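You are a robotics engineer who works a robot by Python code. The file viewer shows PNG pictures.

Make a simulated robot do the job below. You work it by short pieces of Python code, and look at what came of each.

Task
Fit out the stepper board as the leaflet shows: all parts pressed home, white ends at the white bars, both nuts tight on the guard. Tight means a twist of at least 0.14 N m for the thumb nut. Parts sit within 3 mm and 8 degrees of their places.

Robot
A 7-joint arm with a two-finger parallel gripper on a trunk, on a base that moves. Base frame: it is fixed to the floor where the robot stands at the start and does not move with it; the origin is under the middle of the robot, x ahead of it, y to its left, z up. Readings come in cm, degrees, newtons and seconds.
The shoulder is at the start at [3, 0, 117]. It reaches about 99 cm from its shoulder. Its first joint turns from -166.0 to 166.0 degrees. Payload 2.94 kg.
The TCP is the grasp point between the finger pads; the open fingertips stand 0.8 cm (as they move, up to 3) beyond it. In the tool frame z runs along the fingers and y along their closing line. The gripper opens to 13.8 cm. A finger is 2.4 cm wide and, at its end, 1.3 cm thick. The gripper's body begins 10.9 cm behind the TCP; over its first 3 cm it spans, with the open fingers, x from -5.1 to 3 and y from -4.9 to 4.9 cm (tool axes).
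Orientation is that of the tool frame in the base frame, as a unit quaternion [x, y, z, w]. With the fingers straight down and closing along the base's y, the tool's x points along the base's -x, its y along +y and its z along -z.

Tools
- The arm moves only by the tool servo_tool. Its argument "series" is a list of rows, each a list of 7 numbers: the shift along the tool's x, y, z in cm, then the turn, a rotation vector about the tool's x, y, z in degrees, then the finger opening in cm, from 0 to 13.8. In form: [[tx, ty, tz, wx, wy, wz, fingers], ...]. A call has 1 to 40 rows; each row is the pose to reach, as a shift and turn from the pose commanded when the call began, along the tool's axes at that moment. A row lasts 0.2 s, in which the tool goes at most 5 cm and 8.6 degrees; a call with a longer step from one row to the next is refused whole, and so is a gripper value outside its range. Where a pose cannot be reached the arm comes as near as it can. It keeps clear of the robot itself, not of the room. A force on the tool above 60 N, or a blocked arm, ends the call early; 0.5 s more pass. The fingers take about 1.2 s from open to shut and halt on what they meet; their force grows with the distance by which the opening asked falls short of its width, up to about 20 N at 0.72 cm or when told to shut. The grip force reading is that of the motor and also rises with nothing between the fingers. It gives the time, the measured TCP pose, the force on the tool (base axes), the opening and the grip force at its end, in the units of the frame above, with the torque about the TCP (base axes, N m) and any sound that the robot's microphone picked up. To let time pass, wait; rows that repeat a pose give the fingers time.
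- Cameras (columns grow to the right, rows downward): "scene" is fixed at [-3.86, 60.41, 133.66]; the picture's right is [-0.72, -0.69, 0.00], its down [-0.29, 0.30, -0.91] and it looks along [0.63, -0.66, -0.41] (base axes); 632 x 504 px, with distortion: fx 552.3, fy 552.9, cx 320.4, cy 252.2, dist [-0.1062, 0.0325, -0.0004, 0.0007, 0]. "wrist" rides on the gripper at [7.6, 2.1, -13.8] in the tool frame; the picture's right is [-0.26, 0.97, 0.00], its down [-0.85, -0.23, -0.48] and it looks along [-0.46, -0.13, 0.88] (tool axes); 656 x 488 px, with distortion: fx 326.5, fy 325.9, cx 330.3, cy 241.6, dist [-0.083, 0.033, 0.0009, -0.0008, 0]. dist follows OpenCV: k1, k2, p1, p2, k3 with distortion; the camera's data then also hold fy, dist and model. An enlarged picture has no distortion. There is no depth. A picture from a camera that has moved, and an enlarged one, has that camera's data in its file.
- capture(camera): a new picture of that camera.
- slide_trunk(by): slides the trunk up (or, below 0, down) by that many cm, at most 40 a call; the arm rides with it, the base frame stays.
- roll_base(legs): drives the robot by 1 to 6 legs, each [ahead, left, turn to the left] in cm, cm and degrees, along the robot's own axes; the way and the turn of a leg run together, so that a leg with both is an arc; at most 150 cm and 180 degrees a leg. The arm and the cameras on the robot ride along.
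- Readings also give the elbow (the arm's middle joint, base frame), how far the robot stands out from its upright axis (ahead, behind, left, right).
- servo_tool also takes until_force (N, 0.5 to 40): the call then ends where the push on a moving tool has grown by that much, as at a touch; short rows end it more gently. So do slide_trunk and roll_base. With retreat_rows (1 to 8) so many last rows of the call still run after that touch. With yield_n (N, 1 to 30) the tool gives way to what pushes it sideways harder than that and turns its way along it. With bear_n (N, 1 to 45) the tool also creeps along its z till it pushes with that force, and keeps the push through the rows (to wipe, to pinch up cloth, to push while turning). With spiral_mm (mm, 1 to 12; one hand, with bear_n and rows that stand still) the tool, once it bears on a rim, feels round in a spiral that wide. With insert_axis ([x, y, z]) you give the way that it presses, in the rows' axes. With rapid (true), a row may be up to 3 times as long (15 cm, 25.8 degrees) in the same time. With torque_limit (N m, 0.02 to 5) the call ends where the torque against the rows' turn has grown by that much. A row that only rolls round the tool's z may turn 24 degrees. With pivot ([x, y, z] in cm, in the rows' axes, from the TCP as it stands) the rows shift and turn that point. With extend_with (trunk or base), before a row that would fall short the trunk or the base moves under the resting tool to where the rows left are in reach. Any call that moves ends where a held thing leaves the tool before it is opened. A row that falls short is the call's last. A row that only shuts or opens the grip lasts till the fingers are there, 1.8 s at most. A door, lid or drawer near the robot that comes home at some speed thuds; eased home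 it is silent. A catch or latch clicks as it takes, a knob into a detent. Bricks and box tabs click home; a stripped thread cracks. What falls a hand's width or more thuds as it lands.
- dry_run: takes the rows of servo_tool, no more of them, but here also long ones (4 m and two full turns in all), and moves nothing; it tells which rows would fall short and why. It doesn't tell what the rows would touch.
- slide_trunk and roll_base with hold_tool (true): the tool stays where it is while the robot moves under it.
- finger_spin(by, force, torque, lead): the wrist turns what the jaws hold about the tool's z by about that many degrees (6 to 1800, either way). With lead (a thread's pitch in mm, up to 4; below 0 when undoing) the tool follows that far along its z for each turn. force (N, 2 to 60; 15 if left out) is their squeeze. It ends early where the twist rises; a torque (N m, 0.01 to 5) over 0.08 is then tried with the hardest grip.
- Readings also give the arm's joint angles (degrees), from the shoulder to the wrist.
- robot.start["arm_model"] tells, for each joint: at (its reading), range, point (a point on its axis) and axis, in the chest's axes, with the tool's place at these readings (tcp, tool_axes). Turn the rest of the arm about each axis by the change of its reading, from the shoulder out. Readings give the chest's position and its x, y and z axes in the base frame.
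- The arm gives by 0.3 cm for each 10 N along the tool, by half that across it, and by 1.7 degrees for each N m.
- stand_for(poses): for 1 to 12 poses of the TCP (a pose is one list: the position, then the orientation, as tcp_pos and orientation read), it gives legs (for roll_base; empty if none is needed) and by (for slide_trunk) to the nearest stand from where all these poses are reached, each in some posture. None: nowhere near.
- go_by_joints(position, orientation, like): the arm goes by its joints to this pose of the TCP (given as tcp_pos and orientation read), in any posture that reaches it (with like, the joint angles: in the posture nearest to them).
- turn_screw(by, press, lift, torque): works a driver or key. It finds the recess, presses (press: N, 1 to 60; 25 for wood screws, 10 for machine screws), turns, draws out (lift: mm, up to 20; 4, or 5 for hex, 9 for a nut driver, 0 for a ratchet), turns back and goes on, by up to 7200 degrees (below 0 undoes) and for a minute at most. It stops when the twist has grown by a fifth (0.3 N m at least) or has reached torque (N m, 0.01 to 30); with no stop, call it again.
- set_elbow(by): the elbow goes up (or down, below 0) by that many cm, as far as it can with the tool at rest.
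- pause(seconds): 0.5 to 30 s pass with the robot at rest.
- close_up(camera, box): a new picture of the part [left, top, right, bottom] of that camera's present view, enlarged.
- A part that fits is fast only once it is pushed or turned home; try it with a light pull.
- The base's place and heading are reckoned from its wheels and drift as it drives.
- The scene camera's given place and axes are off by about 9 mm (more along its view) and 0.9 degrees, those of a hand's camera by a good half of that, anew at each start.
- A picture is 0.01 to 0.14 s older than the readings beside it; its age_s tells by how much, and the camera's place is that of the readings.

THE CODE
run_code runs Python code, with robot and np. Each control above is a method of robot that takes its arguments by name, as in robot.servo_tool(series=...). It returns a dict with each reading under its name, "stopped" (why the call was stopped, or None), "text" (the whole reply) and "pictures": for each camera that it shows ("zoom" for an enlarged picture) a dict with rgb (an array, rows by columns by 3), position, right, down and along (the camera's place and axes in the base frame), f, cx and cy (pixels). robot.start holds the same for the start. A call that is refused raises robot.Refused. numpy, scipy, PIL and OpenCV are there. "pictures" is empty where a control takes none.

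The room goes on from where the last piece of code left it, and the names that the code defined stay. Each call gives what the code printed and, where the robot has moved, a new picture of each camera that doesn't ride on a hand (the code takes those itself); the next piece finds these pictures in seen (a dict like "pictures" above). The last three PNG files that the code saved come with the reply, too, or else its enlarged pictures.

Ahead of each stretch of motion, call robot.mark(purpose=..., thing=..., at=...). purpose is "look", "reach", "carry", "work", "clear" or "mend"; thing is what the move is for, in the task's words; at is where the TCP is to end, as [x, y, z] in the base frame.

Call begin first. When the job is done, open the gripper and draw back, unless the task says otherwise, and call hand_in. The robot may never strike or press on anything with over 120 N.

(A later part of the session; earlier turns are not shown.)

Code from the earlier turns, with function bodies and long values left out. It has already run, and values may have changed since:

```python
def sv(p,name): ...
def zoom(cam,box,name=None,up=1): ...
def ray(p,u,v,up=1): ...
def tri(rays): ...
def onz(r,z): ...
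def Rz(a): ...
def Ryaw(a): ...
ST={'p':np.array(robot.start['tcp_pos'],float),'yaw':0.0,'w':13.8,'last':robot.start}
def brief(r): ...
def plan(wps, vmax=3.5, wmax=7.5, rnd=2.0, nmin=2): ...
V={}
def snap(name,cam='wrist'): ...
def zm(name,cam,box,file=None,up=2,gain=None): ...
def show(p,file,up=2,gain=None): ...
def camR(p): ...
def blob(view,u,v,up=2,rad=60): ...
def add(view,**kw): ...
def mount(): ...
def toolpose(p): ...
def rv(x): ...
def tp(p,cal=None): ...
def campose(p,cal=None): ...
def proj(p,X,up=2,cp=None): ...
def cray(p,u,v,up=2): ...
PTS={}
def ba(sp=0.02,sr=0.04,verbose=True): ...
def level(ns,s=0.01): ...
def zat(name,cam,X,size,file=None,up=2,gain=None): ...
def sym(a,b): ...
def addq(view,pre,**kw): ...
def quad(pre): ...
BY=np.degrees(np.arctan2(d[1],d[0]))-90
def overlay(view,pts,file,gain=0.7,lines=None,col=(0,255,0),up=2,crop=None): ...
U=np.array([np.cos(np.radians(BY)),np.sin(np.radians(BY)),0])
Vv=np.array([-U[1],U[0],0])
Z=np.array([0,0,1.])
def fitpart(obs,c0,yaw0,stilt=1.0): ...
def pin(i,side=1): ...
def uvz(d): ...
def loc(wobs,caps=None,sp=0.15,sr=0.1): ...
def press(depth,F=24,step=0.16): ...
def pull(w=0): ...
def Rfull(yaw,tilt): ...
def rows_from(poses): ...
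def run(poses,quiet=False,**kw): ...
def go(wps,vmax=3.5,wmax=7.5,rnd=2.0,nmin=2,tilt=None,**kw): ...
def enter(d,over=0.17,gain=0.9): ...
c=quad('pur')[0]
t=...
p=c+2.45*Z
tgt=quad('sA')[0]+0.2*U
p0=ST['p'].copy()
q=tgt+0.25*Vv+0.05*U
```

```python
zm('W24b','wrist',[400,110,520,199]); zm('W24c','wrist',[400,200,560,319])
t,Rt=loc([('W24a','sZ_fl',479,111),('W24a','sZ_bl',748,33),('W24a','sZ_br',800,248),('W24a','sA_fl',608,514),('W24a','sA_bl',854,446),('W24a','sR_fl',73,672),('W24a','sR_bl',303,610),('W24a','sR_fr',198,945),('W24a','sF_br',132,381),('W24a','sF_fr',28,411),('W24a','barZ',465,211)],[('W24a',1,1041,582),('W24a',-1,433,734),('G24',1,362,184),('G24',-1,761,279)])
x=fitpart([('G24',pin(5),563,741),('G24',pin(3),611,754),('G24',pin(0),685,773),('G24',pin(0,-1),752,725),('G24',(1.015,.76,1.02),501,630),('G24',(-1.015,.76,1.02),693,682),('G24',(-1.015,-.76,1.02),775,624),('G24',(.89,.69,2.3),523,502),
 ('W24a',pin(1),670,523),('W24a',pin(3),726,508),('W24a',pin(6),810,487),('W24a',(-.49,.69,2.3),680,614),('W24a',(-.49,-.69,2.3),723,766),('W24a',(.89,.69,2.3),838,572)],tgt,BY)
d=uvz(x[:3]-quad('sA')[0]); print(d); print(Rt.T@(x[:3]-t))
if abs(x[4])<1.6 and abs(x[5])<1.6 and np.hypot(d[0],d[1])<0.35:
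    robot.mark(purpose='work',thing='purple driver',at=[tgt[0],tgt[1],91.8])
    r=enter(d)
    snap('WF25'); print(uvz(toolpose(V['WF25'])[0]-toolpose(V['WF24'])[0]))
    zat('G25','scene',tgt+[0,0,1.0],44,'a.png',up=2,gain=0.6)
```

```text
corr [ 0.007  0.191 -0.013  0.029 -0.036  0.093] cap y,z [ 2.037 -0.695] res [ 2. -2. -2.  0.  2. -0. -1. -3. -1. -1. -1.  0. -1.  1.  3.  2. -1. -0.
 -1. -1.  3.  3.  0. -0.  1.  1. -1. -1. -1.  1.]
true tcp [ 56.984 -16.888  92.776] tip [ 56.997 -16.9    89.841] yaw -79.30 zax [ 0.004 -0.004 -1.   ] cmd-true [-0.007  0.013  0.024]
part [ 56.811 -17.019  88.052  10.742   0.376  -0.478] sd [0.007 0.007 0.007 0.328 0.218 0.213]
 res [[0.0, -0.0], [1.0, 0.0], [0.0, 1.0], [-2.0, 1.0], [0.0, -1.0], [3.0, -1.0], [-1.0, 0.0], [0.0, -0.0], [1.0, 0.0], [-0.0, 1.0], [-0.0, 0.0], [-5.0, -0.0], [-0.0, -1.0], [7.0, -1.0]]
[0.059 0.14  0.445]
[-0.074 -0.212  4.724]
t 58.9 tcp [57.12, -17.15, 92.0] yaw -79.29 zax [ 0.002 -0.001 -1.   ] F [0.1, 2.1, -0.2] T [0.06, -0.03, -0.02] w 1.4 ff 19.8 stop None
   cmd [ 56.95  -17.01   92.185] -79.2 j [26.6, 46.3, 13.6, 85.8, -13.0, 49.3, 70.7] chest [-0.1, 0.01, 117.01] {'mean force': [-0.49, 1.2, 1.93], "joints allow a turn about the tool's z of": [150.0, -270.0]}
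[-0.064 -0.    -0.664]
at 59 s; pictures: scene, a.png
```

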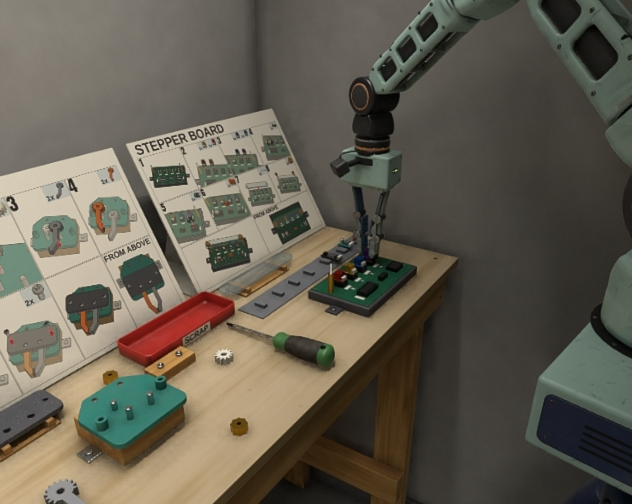

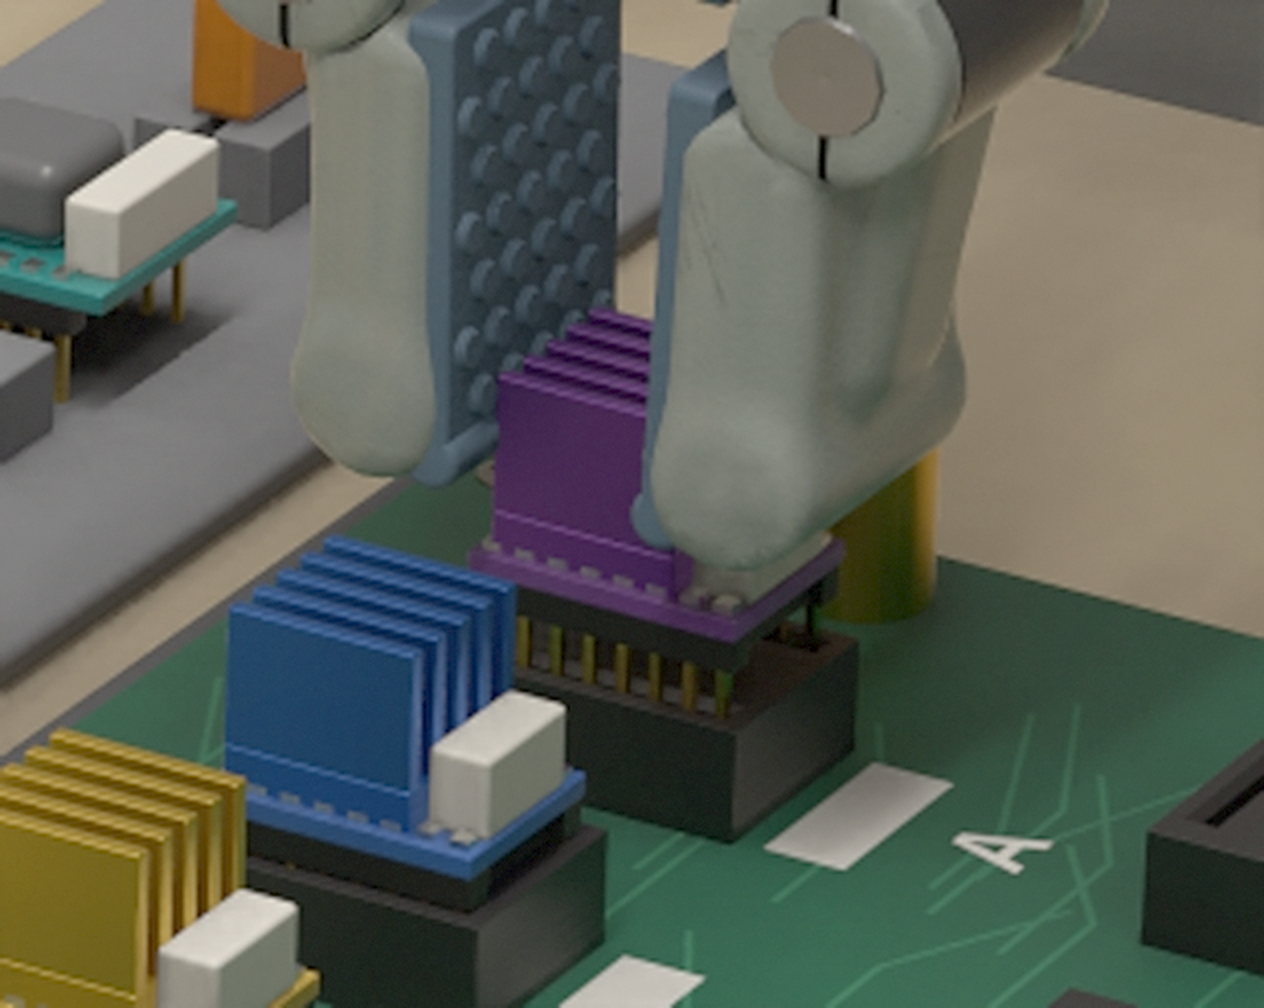

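```python
r=press(1.05)
if r.get('heard') and not r['stopped']: r=pull()
zat('G26','scene',[60,-17,88],75,'a.png',gain=0.6)
show(V['W24b'],'b.png',gain=0.6); show(V['W24c'],'c.png',gain=0.6)
```

```text
t 60.6 tcp [57.09, -17.08, 91.82] yaw -79.29 zax [ 0.  0. -1.] F [-0.8, 2.3, 12.1] T [0.09, 0.07, 0.04] w 1.4 ff 20.0 stop None
   cmd [ 56.95  -17.01   91.135] -79.2 j [26.5, 46.9, 13.5, 85.4, -12.9, 49.2, 70.6] chest [-0.15, 0.05, 116.96] {"joints allow a turn about the tool's z of": [150.0, -270.0], 'heard': 'snap'}
t 61.5 tcp [57.09, -17.09, 91.82] yaw -79.20 zax [ 0.003  0.003 -1.   ] F [2.4, 2.8, 0.7] T [0.14, -0.08, 0.06] w 1.4 ff 20.2 stop None
   cmd [ 56.95  -17.01   91.814] -79.2 j [26.7, 46.6, 13.5, 85.8, -12.8, 49.0, 70.4] chest [0.05, -0.1, 116.94] {'mean force': [1.95, 1.85, 0.23], "joints allow a turn about the tool's z of": [150.0, -270.0]}
at 62 s; pictures: scene, a.png, b.png, c.png
```

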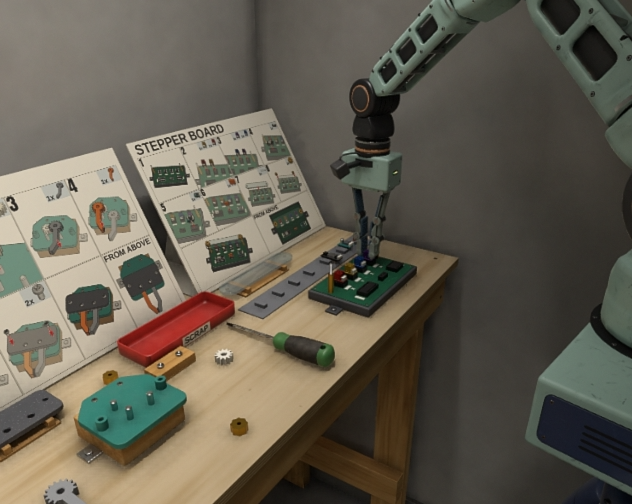

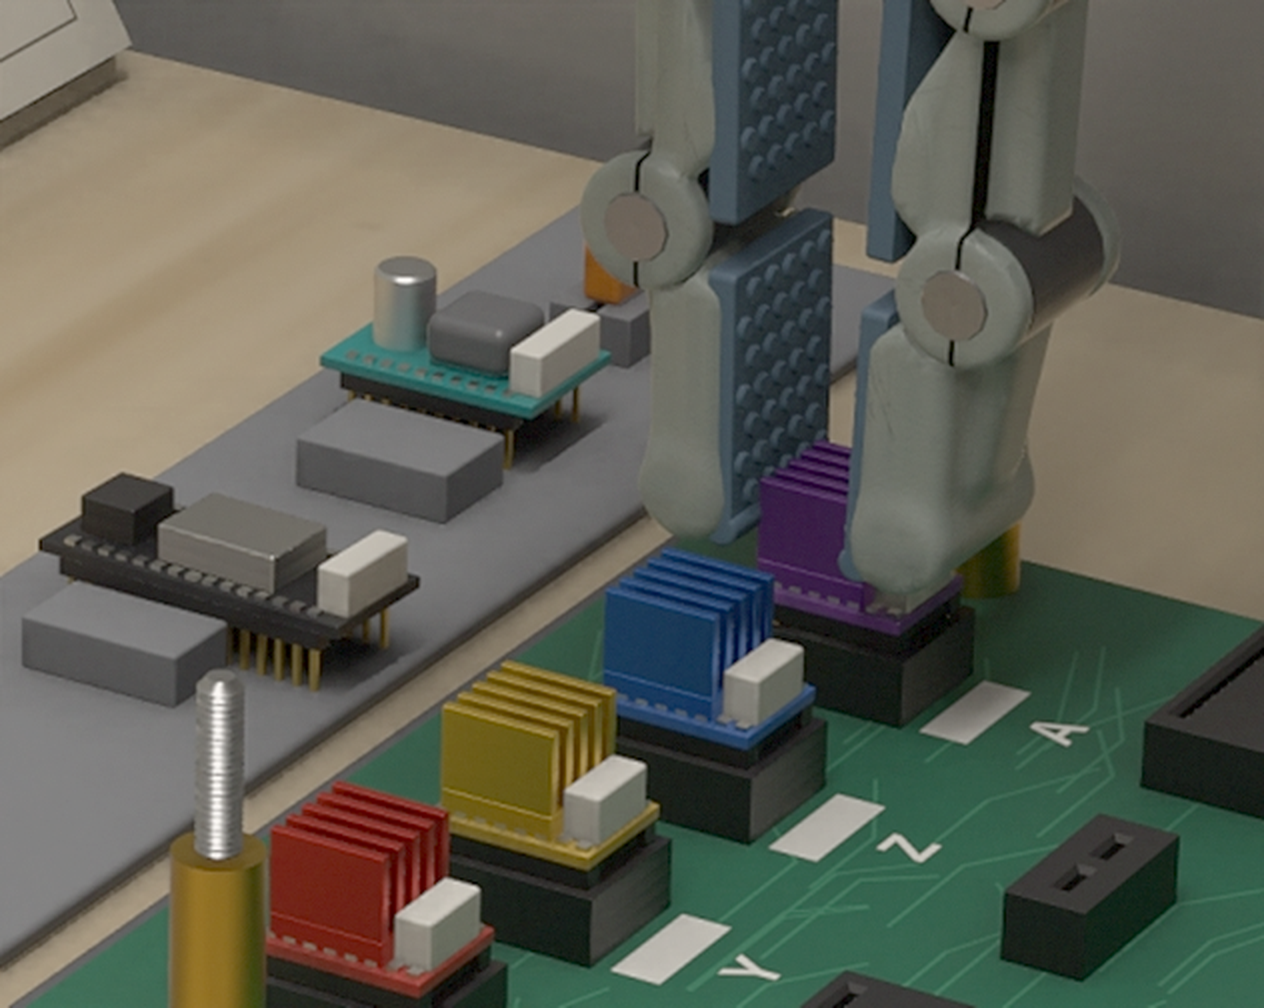

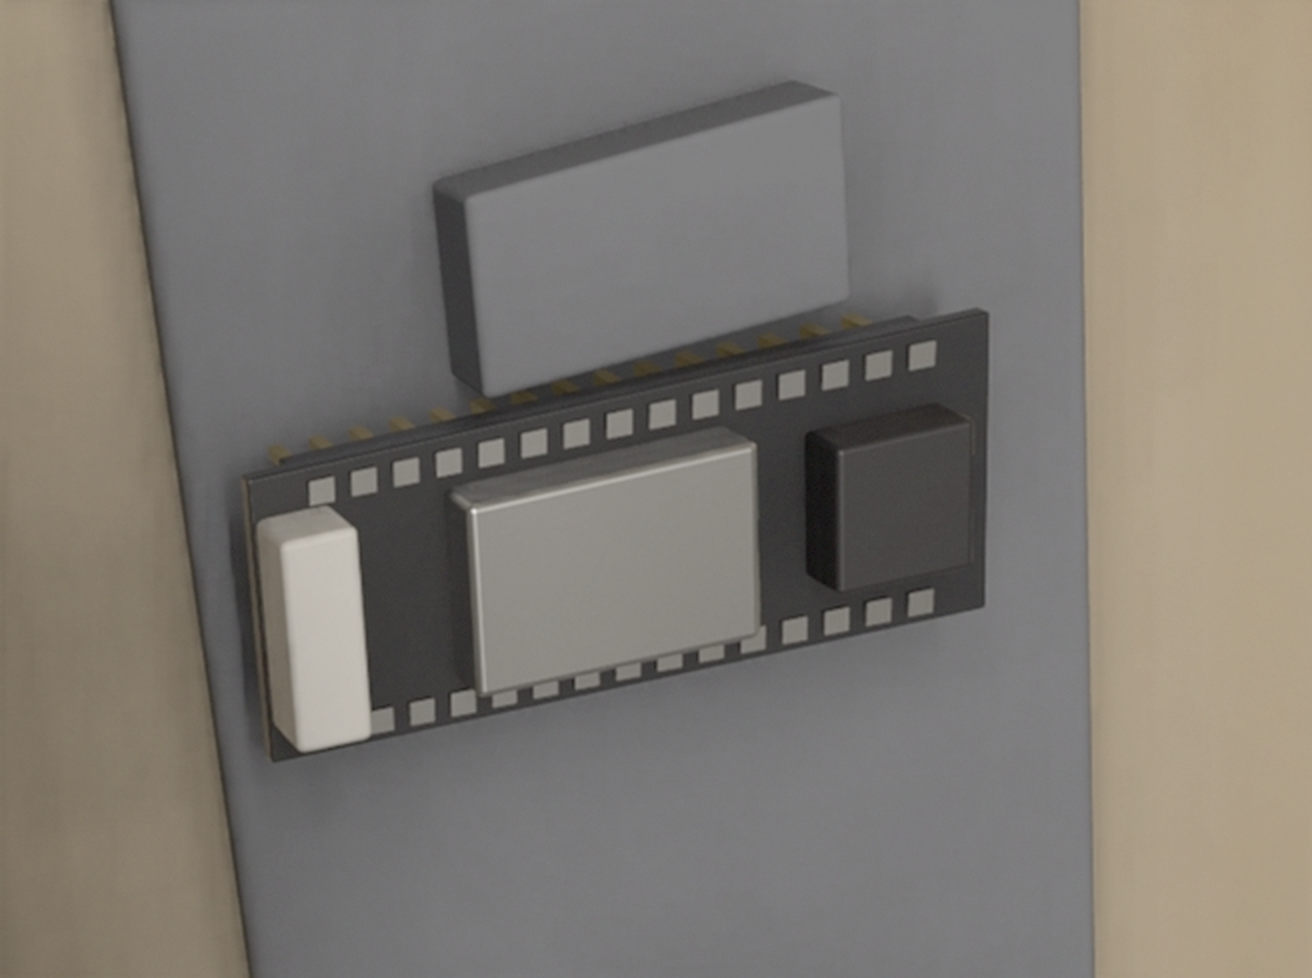

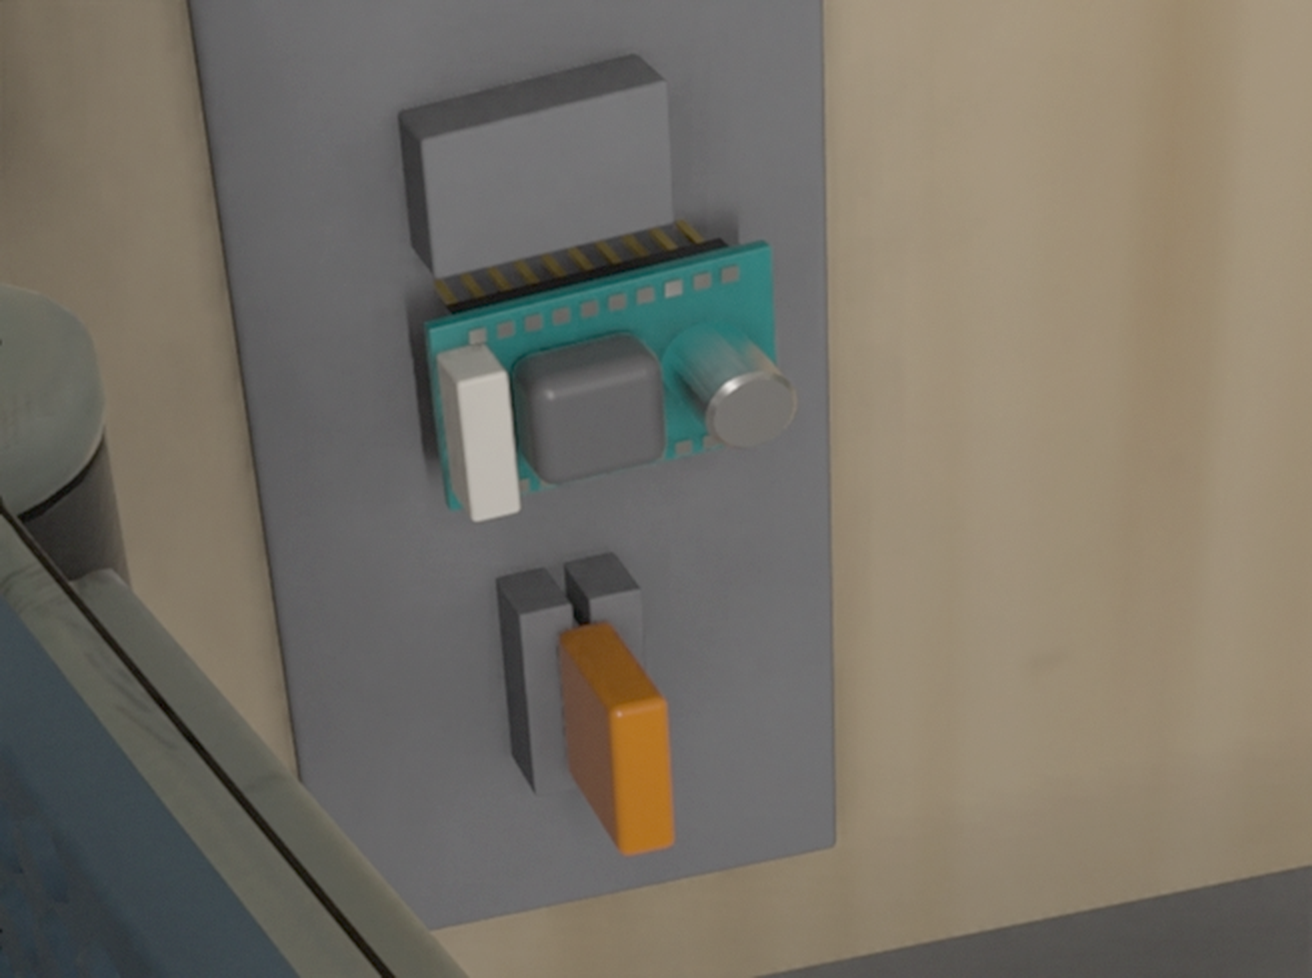

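```python
def zat_xy(view,uv,xy):
    o,d=cray(view,*uv); s=((np.array(xy)[:2]-o[:2])@d[:2])/(d[:2]@d[:2]); P=o+s*d; return round(P[2],3), round(float(np.cross(d[:2]/np.linalg.norm(d[:2]),P[:2]-xy[:2])),3)
for s,a,b in [('sX',(418,976),(494,930)),('sY',(587,852),(659,806)),('sZ',(746,734),(815,690)),('sA',(897,623),(962,579))]:
    c_=quad(s)[0]; print(s,zat_xy('G26',a,c_-1.015*U+.76*Vv),zat_xy('G26',b,c_-1.015*U-.76*Vv))
addq('W24a','sZ',fl=(479,111),bl=(748,33),br=(800,248)); addq('W24a','sA',fl=(608,514),bl=(854,446)); addq('W24a','sR',fl=(73,672),bl=(303,610),fr=(198,945)); addq('W24a','sF',br=(132,381),fr=(28,411))
add('W18b',Aback=(167,498),Afront=(1203,184),postA=(412,472),barA=(696,734),shA=(435,464)); addq('W18b','sR',br=(899,431),fr=(1139,360),fl=(1173,695),bl=(951,755)); addq('W18b','sA',br=(417,733),bl=(471,899))
addq('W18a','sF',br=(1186,423),bl=(1224,663))
add('W5d',shA=(166,793)); add('W1b',shA=(620,853)); add('G18',shA=(1007,243)); add('G5',shA=(1115,126),shX=(289,715)); add('W5b',shX=(792,380)); add('W1a',shX=(935,531)); add('G13',shX=(473,626),postX=(474,421)); add('G18',postA=(1016,51),postX=(45,708))
addq('W24b','con',fl=(246,481),bl=(988,316),br=(985,606),fr=(275,763)); addq('W13b','con',br=(193,375),fr=(945,151),fl=(1101,545),bl=(382,747)); addq('G26','con',bl=(39,541),fl=(334,626),fr=(420,576))
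addq('W24c','reg',fl=(429,329),bl=(771,247),fr=(450,510)); addq('W18c','reg',br=(220,301),fr=(699,125),fl=(887,535),bl=(433,692)); addq('G26','reg',bl=(320,358),fl=(530,407),fr=(611,353))
addq('W24c','fus',fl=(609,709),bl=(667,699),br=(675,846),fr=(621,856)); addq('W1d','fus',fl=(438,792),bl=(468,801),br=(420,884),fr=(390,876)); addq('S4','fus',bl=(670,210),fl=(696,217),fr=(757,179),br=(732,173))
addq('W24b','cpad',fl=(322,492),bl=(922,355),br=(920,603)); addq('W13b','cpad',fl=(1013,534),bl=(425,699),br=(269,384))
addq('W24c','rpad',fl=(477,337),bl=(730,274)); addq('W18c','rpad',fl=(809,529),bl=(470,646))
add('G26',cpin=(314,686),rpin=(508,466)); add('W24b',cpin=(273,450)); add('W24c',rpin=(438,284))
add('W24b',cfoam=(484,397)); add('W13b',cfoam=(875,635)); add('G26',cfoam=(228,621))
ba(sp=0.12,sr=0.08,verbose=False)
for n in ['sX','sA','sC','sF','sR','con','fus']: print(n,*quad(n))
PTS['reg_br']=onz(cray('W18c',220,301),PTS['reg_bl'][2]); print(quad('reg'))
for n in ['postX','postA','shX','shA','cpin','rpin','cfoam','cpad_fl','cpad_bl','cpad_br','rpad_fl','rpad_bl','mat1','mat3']: print(n,PTS[n])
```

```text
sX (np.float64(88.138), 0.017) (np.float64(88.037), -0.02)
sY (np.float64(88.101), 0.015) (np.float64(88.033), -0.022)
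sZ (np.float64(88.074), 0.021) (np.float64(88.014), -0.023)
sA (np.float64(88.04), 0.032) (np.float64(88.009), -0.005)
W18b barA 0.4 -1.5 2252
w [-0.91  -0.506 -0.14  -0.048  0.299  0.025] sd [0.044 0.018 0.066 0.052 0.072 0.111]
s [ 0.166 -0.54  -0.635  0.063  0.228 -0.051] sd [0.231 0.25  0.141 0.041 0.118 0.066]
  resid G26 con_fl [4.5 0.5]
  resid G5 sC_br [-2.9 -0.7]
  resid S1 sC_bl [0.4 3.2]
  resid S1 sC_fl [-1.6  3.6]
  resid S1 sR_fl [1.9 5. ]
  resid S3 yw_fl [ 4.6 -1. ]
  resid S4 sC_br [-3.9 -0.2]
  resid S4 fus_br [-3.3 -0.1]
  resid W13a sX_br [ 0.2 -3.4]
  resid W13a sC_br [ 2.8 -2.8]
  resid W13d sZ_fl [ 3.1 -0.6]
  resid W1b sA_fl [2.5 1.4]
  resid W1d fus_fl [2.8 0.9]
  resid W24b cfoam [2.6 1.7]
  resid W5b sC_fl [-0.5  2.8]
  resid W5b sC_bl [-2.9  0.6]
  resid W5d shA [0.5 3.6]
rms px 0.9657909157707641
sX [54.776 -6.613 87.606] 10.72 2.289 1.776
sA [ 56.811 -17.195  87.606] 10.81 2.286 1.779
sC [49.695 -8.212 87.609] 10.84 2.079 4.274
sF [ 50.808 -13.987  87.607] 10.97 0.982 2.291
sR [ 51.78  -18.983  87.621] 10.89 2.279 3.069
con [ 65.305 -15.782  86.067] 8.46 4.39 1.809
fus [ 67.824 -26.36   87.147] 11.44 0.536 1.925
(array([ 67.364, -22.467,  86.063]), np.float64(11.5), np.float64(3.093), np.float64(2.065))
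postX [54.178 -3.472 92.351]
postA [ 57.427 -20.347  92.292]
shX [54.177 -3.472 90.345]
shA [ 57.42  -20.343  90.356]
cpin [ 63.405 -15.263  85.156]
rpin [ 66.048 -21.814  85.127]
cfoam [ 64.504 -14.901  85.785]
cpad_fl [ 63.434 -15.292  86.148]
cpad_bl [ 66.969 -14.777  86.092]
cpad_br [ 67.161 -16.268  86.153]
rpad_fl [ 66.048 -21.819  86.18 ]
rpad_bl [ 68.299 -21.366  86.14 ]
mat1 [58.224  8.86  84.992]
mat3 [ 65.795 -30.3    84.998]
at 62 s; pictures: none, as the robot has not moved
```

```python
p=ST['p'].copy()
r=run([(p+0.2*Z,-79.2,0)]*3)
assert r['mean force'][2]<-1.2
p=ST['p'].copy()
robot.mark(purpose='clear',thing='purple driver',at=[p[0],p[1],95])
r=run([(p+0.03*Z,-79.2,2.3)],quiet=True)
c=quad('con')[0]
robot.mark(purpose='reach',thing='controller module',at=[c[0],c[1],88.9])
q=c+[0,0.05,0]
r=go([((p[0],p[1],93.5),-79.2,2.3),((p[0]+0.5,p[1]+0.1,95.3),-76,2.3),((q[0],q[1],94.5),0,2.6),((q[0],q[1],89.9),8.4,2.6)],vmax=2.5,wmax=8.3,rnd=1.8)
snap('WF27'); print(toolpose(V['WF27'])[0])
zat('G27','scene',c+[0,0,2.2],60,'a.png',gain=0.6)
zat('W27a','wrist',c+[0,0,0.5],170,'b.png',gain=0.6)
show(V['WF27'],'c.png',1)
```

```text
t 62.2 tcp [57.1, -17.09, 91.82] yaw -79.29 zax [ 0.003  0.003 -1.   ] F [1.3, 1.1, -6.9] T [0.08, -0.1, 0.05] w 1.4 ff 19.8 stop None
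   cmd [ 56.95  -17.01   92.014] -79.2 j [26.6, 46.5, 13.5, 85.8, -12.7, 49.1, 70.5] chest [0.1, -0.13, 116.93] {'mean force': [1.18, 0.99, -5.48], "joints allow a turn about the tool's z of": [150.0, -270.0]}
t 66.5 tcp [65.49, -15.74, 89.96] yaw 8.38 zax [-0.002  0.002 -1.   ] F [-0.9, 0.3, -0.6] T [0.0, -0.04, -0.03] w 2.64 ff 0.1 stop None
   cmd [ 65.305 -15.732  89.9  ] 8.4 j [28.8, 63.0, 30.0, 61.7, -30.0, 62.5, -7.5] chest [0.04, -0.13, 116.94] {"joints allow a turn about the tool's z of": [210.0, -180.0]}
[ 65.514 -15.772  89.937]
at 67 s; pictures: scene, a.png, b.png, c.png
```

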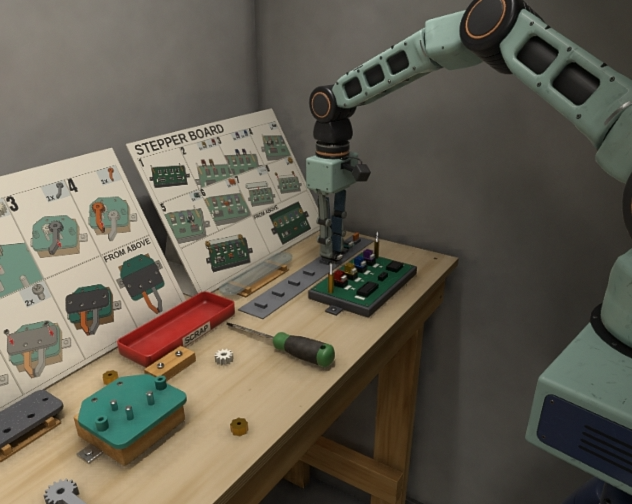

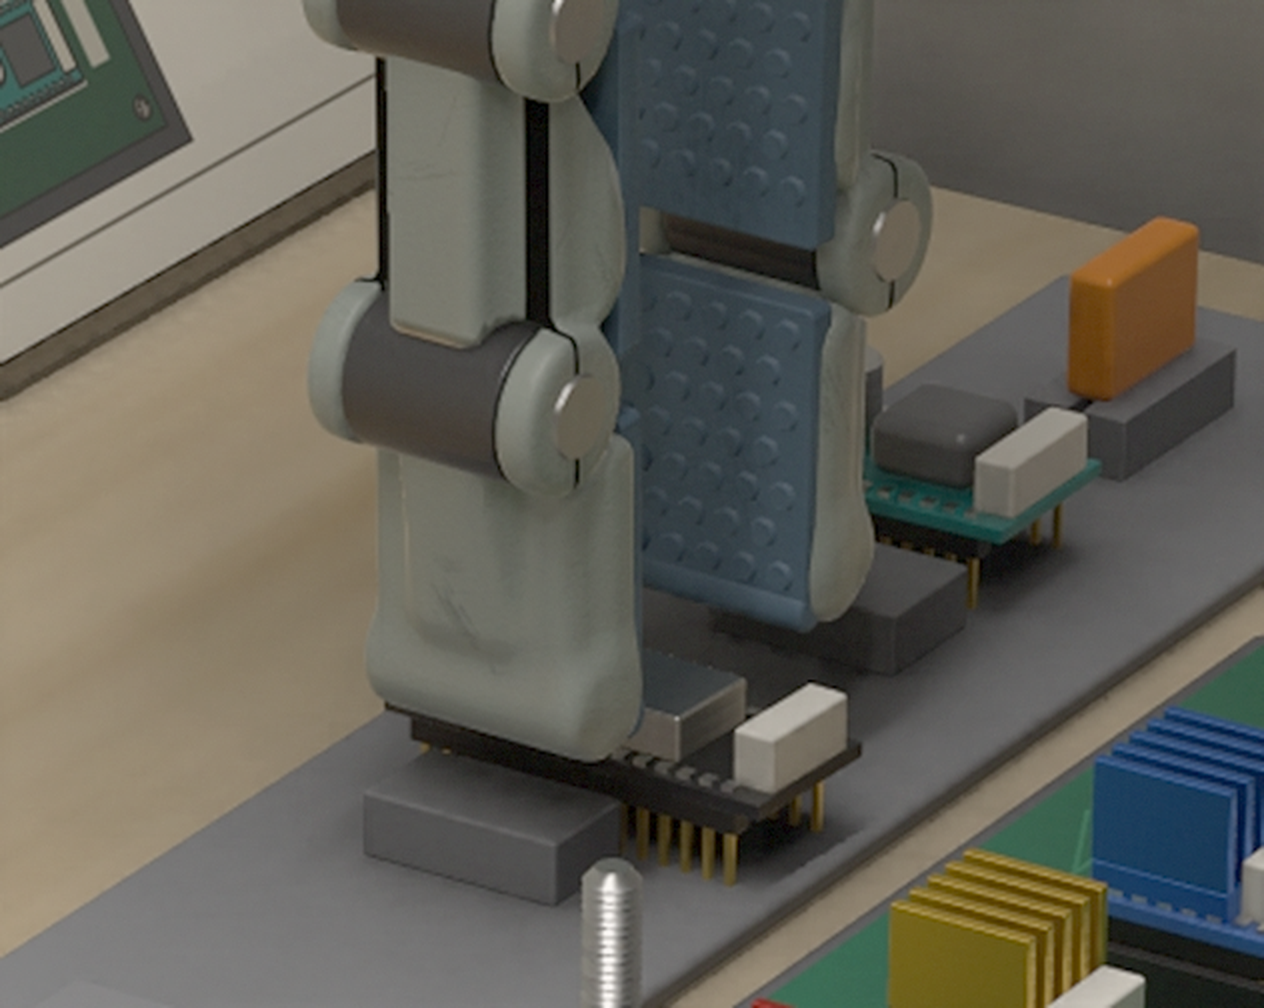

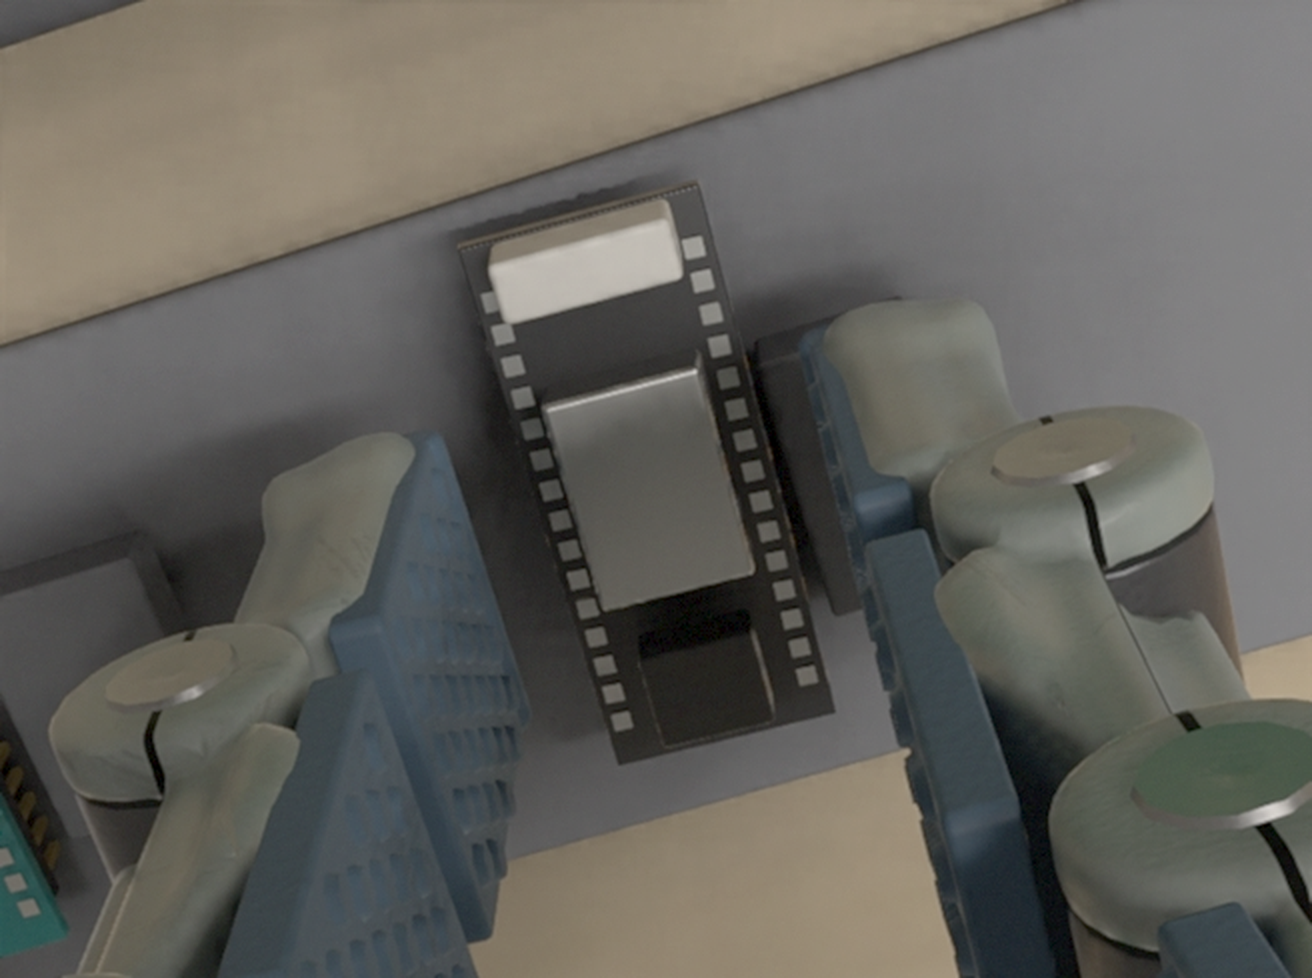

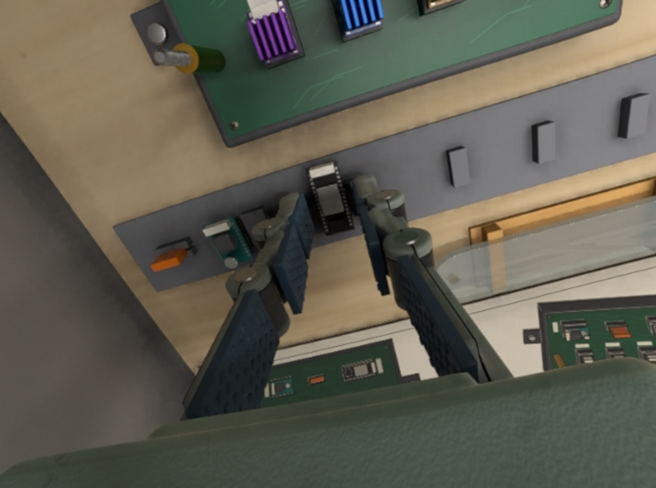

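```python
zm('W27b','wrist',[130,200,270,304])
t,Rt=loc([('W27a','con_fl',699,186),('W27a','con_fr',457,250),('W27a','con_br',619,765),('W27a','con_bl',835,711),('W27a','cpad_fl',694,248),('W27a','cpad_bl',807,675),('W27a','cpad_br',622,720)],[('W27a',1,1064,448),('W27a',-1,170,671),('G27',1,586,416),('G27',-1,898,240)])
print(uvz(c-t))
assert np.linalg.norm((c-t)[:2])<0.35
ST['p']=t.copy()
p=np.array([c[0],c[1],88.86])
r=run(plan([(p+0.6*Z,8.45,2.6),(p,8.45,2.6)],vmax=0.45,rnd=0.2,nmin=3)+[(p,8.45,2.6)])
snap('WF28'); print(toolpose(V['WF28'])[0]-toolpose(V['WF27'])[0]+t)
zat('G28','scene',c+[0,0,1.5],50,'a.png',up=2,gain=0.6)
zat('W28a','wrist',c,170,'b.png',up=2,gain=0.6)
```

```text
corr [-0.193  0.024  0.031  0.116 -0.102  0.024] cap y,z [ 2.696 -0.563] res [ 1. -1.  2.  2.  0.  0. -0.  0.  0.  1. -1.  0.  1. -0.  1. -1.  3.  1.
 -4.  0. -1. -1.]
true tcp [ 65.321 -15.748  89.967] tip [ 65.32  -15.738  86.901] yaw 8.50 zax [-0.     0.003 -1.   ] cmd-true [-0.017  0.016 -0.067]
[-0.023 -0.03  -3.9  ]
t 67.8 tcp [65.35, -15.63, 88.94] yaw 8.38 zax [-0.002  0.002 -1.   ] F [-1.2, 0.3, 4.0] T [0.12, 0.06, 0.04] w 2.64 ff 0.2 stop None
   cmd [ 65.305 -15.782  88.86 ] 8.45 j [28.7, 63.8, 29.6, 61.7, -30.1, 61.6, -7.4] chest [0.06, -0.06, 116.99] {"joints allow a turn about the tool's z of": [210.0, -180.0]}
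[ 65.138 -15.856  88.985]
at 68 s; pictures: scene, a.png, b.png
```

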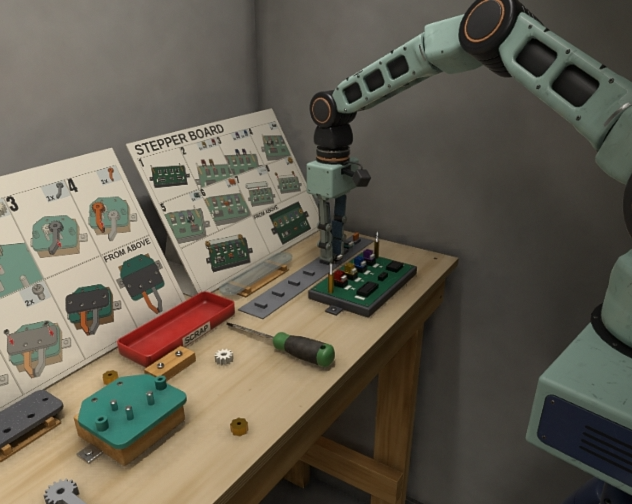

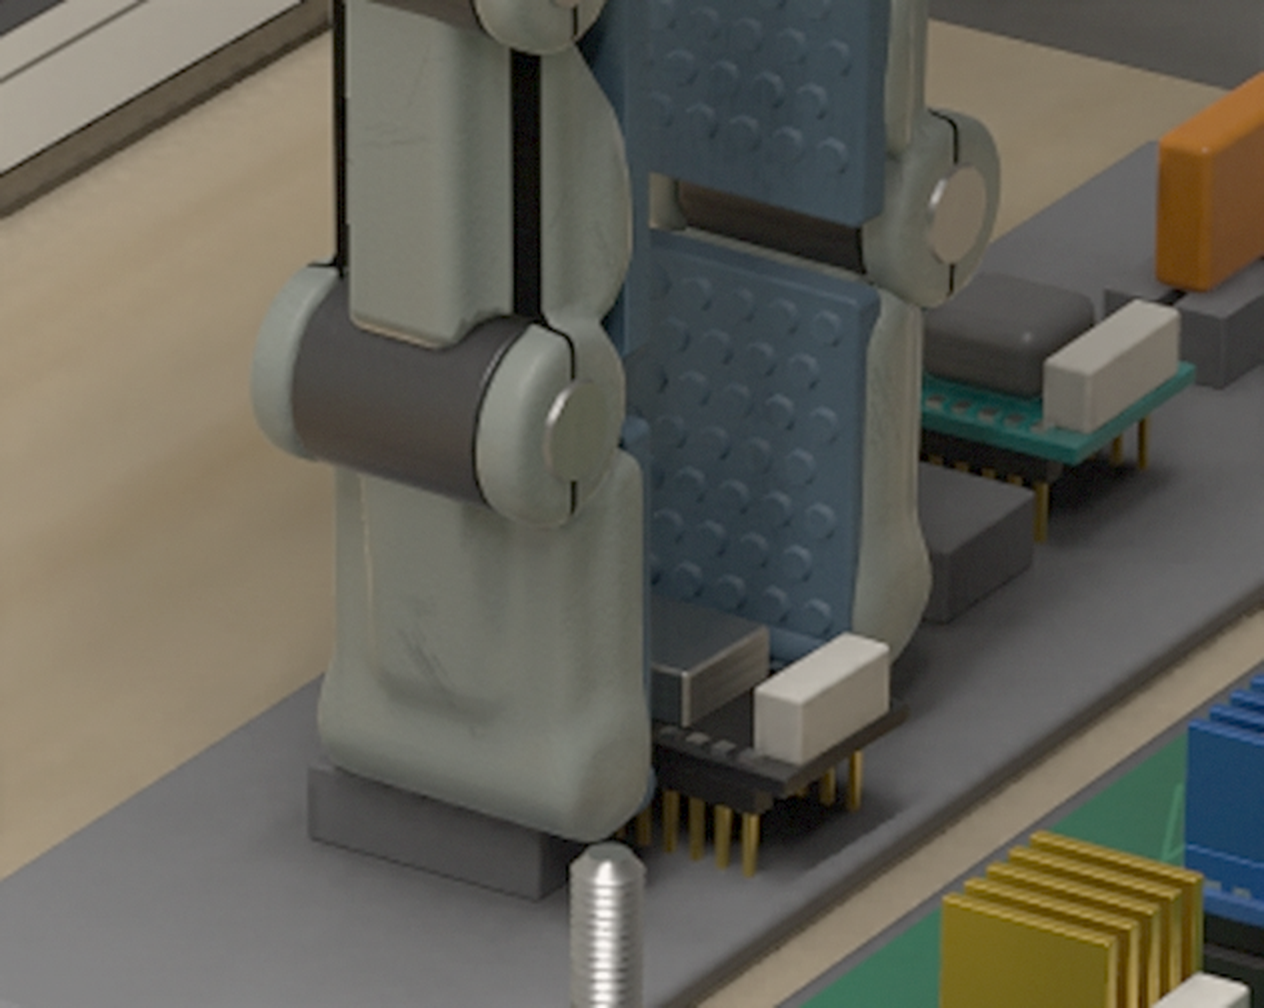

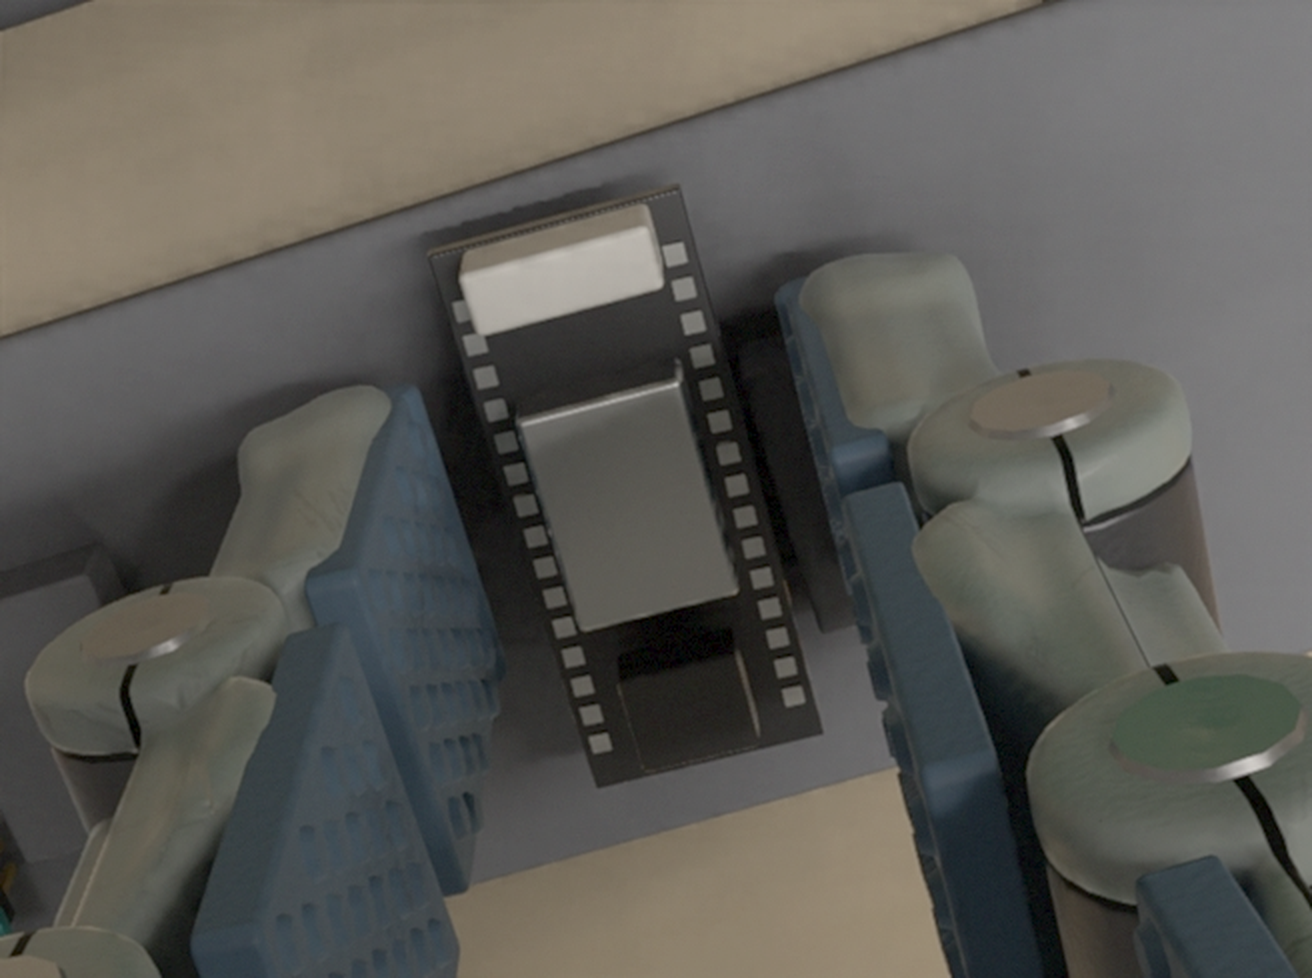

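```python
p=ST['p'].copy()
r=run([(p+0.02*Z,8.45,0.0)]*3)
snap('WF29'); print(toolpose(V['WF29'])[0]-toolpose(V['WF27'])[0]+t)
zat('G29','scene',c+[0,0,1.5],50,'a.png',up=1,gain=0.6)
zat('W29a','wrist',c,170,'b.png',up=1,gain=0.6)
```

```text
t 68.8 tcp [65.38, -15.74, 88.81] yaw 8.38 zax [-0.002  0.002 -1.   ] F [-0.1, 0.6, 1.3] T [0.04, 0.01, -0.02] w 1.85 ff 20.7 stop None
   cmd [ 65.305 -15.782  88.88 ] 8.45 j [28.7, 63.8, 29.6, 61.8, -30.1, 61.5, -7.5] chest [0.09, -0.06, 116.98] {'mean force': [-0.14, 0.69, 1.86], "joints allow a turn about the tool's z of": [210.0, -180.0]}
[ 65.219 -15.787  89.032]
at 69 s; pictures: scene, a.png, b.png
```

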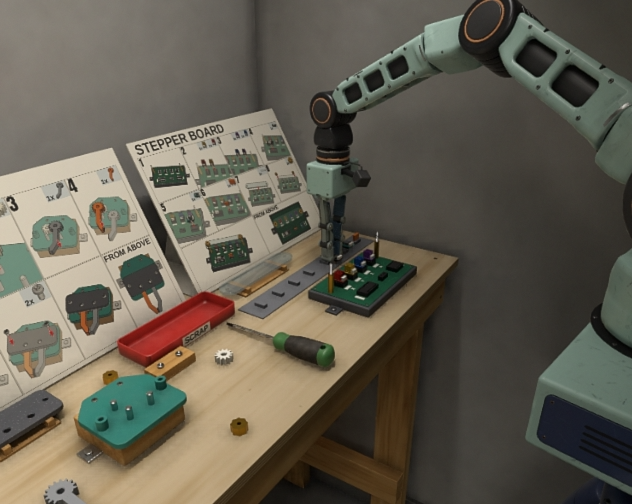

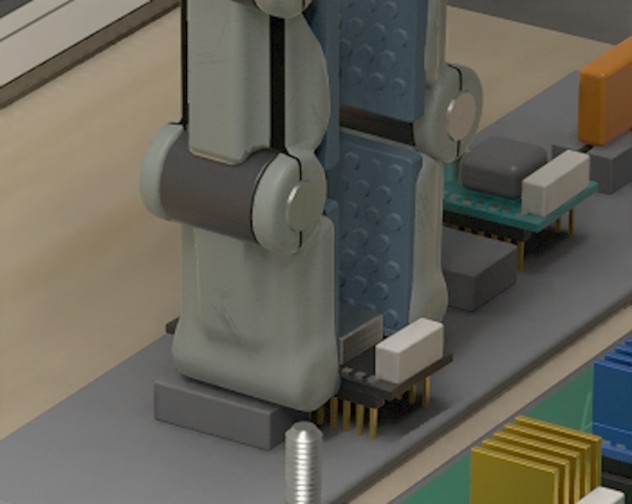

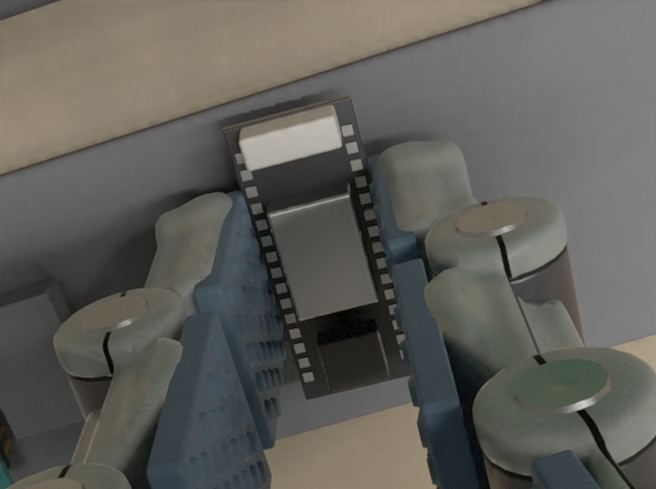

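```python
tgt=quad('sC')[0]
robot.mark(purpose='carry',thing='controller module',at=[tgt[0],tgt[1],90.9])
p0=ST['p'].copy(); q=tgt+0.05*U+0.05*Vv
r=go([((p0[0],p0[1],90.8),8.45,0),((p0[0],p0[1],95.2),0,0),((q[0],q[1],95.2),-79.1,0),((q[0],q[1],91.8),-79.1,0)],vmax=2.8,wmax=8.3,rnd=1.8)
snap('WF30'); print(toolpose(V['WF30'])[0])
zat('G30','scene',tgt+[0,0,2.0],66,'a.png',gain=0.55)
zat('W30a','wrist',tgt+[0.5,0.8,0],200,'b.png',gain=0.55)
```

```text
t 72.2 tcp [49.91, -8.2, 91.69] yaw -79.13 zax [ 0.002 -0.001 -1.   ] F [0.2, -0.1, -0.7] T [0.0, 0.01, 0.03] w 1.85 ff 19.7 stop None
   cmd [49.734 -8.154 91.8  ] -79.1 j [20.4, 35.8, 13.2, 107.3, -12.5, 38.2, 79.4] chest [0.1, -0.07, 117.02] {"joints allow a turn about the tool's z of": [150.0, -290.0]}
[49.829 -8.291 91.661]
at 72 s; pictures: scene, a.png, b.png
```

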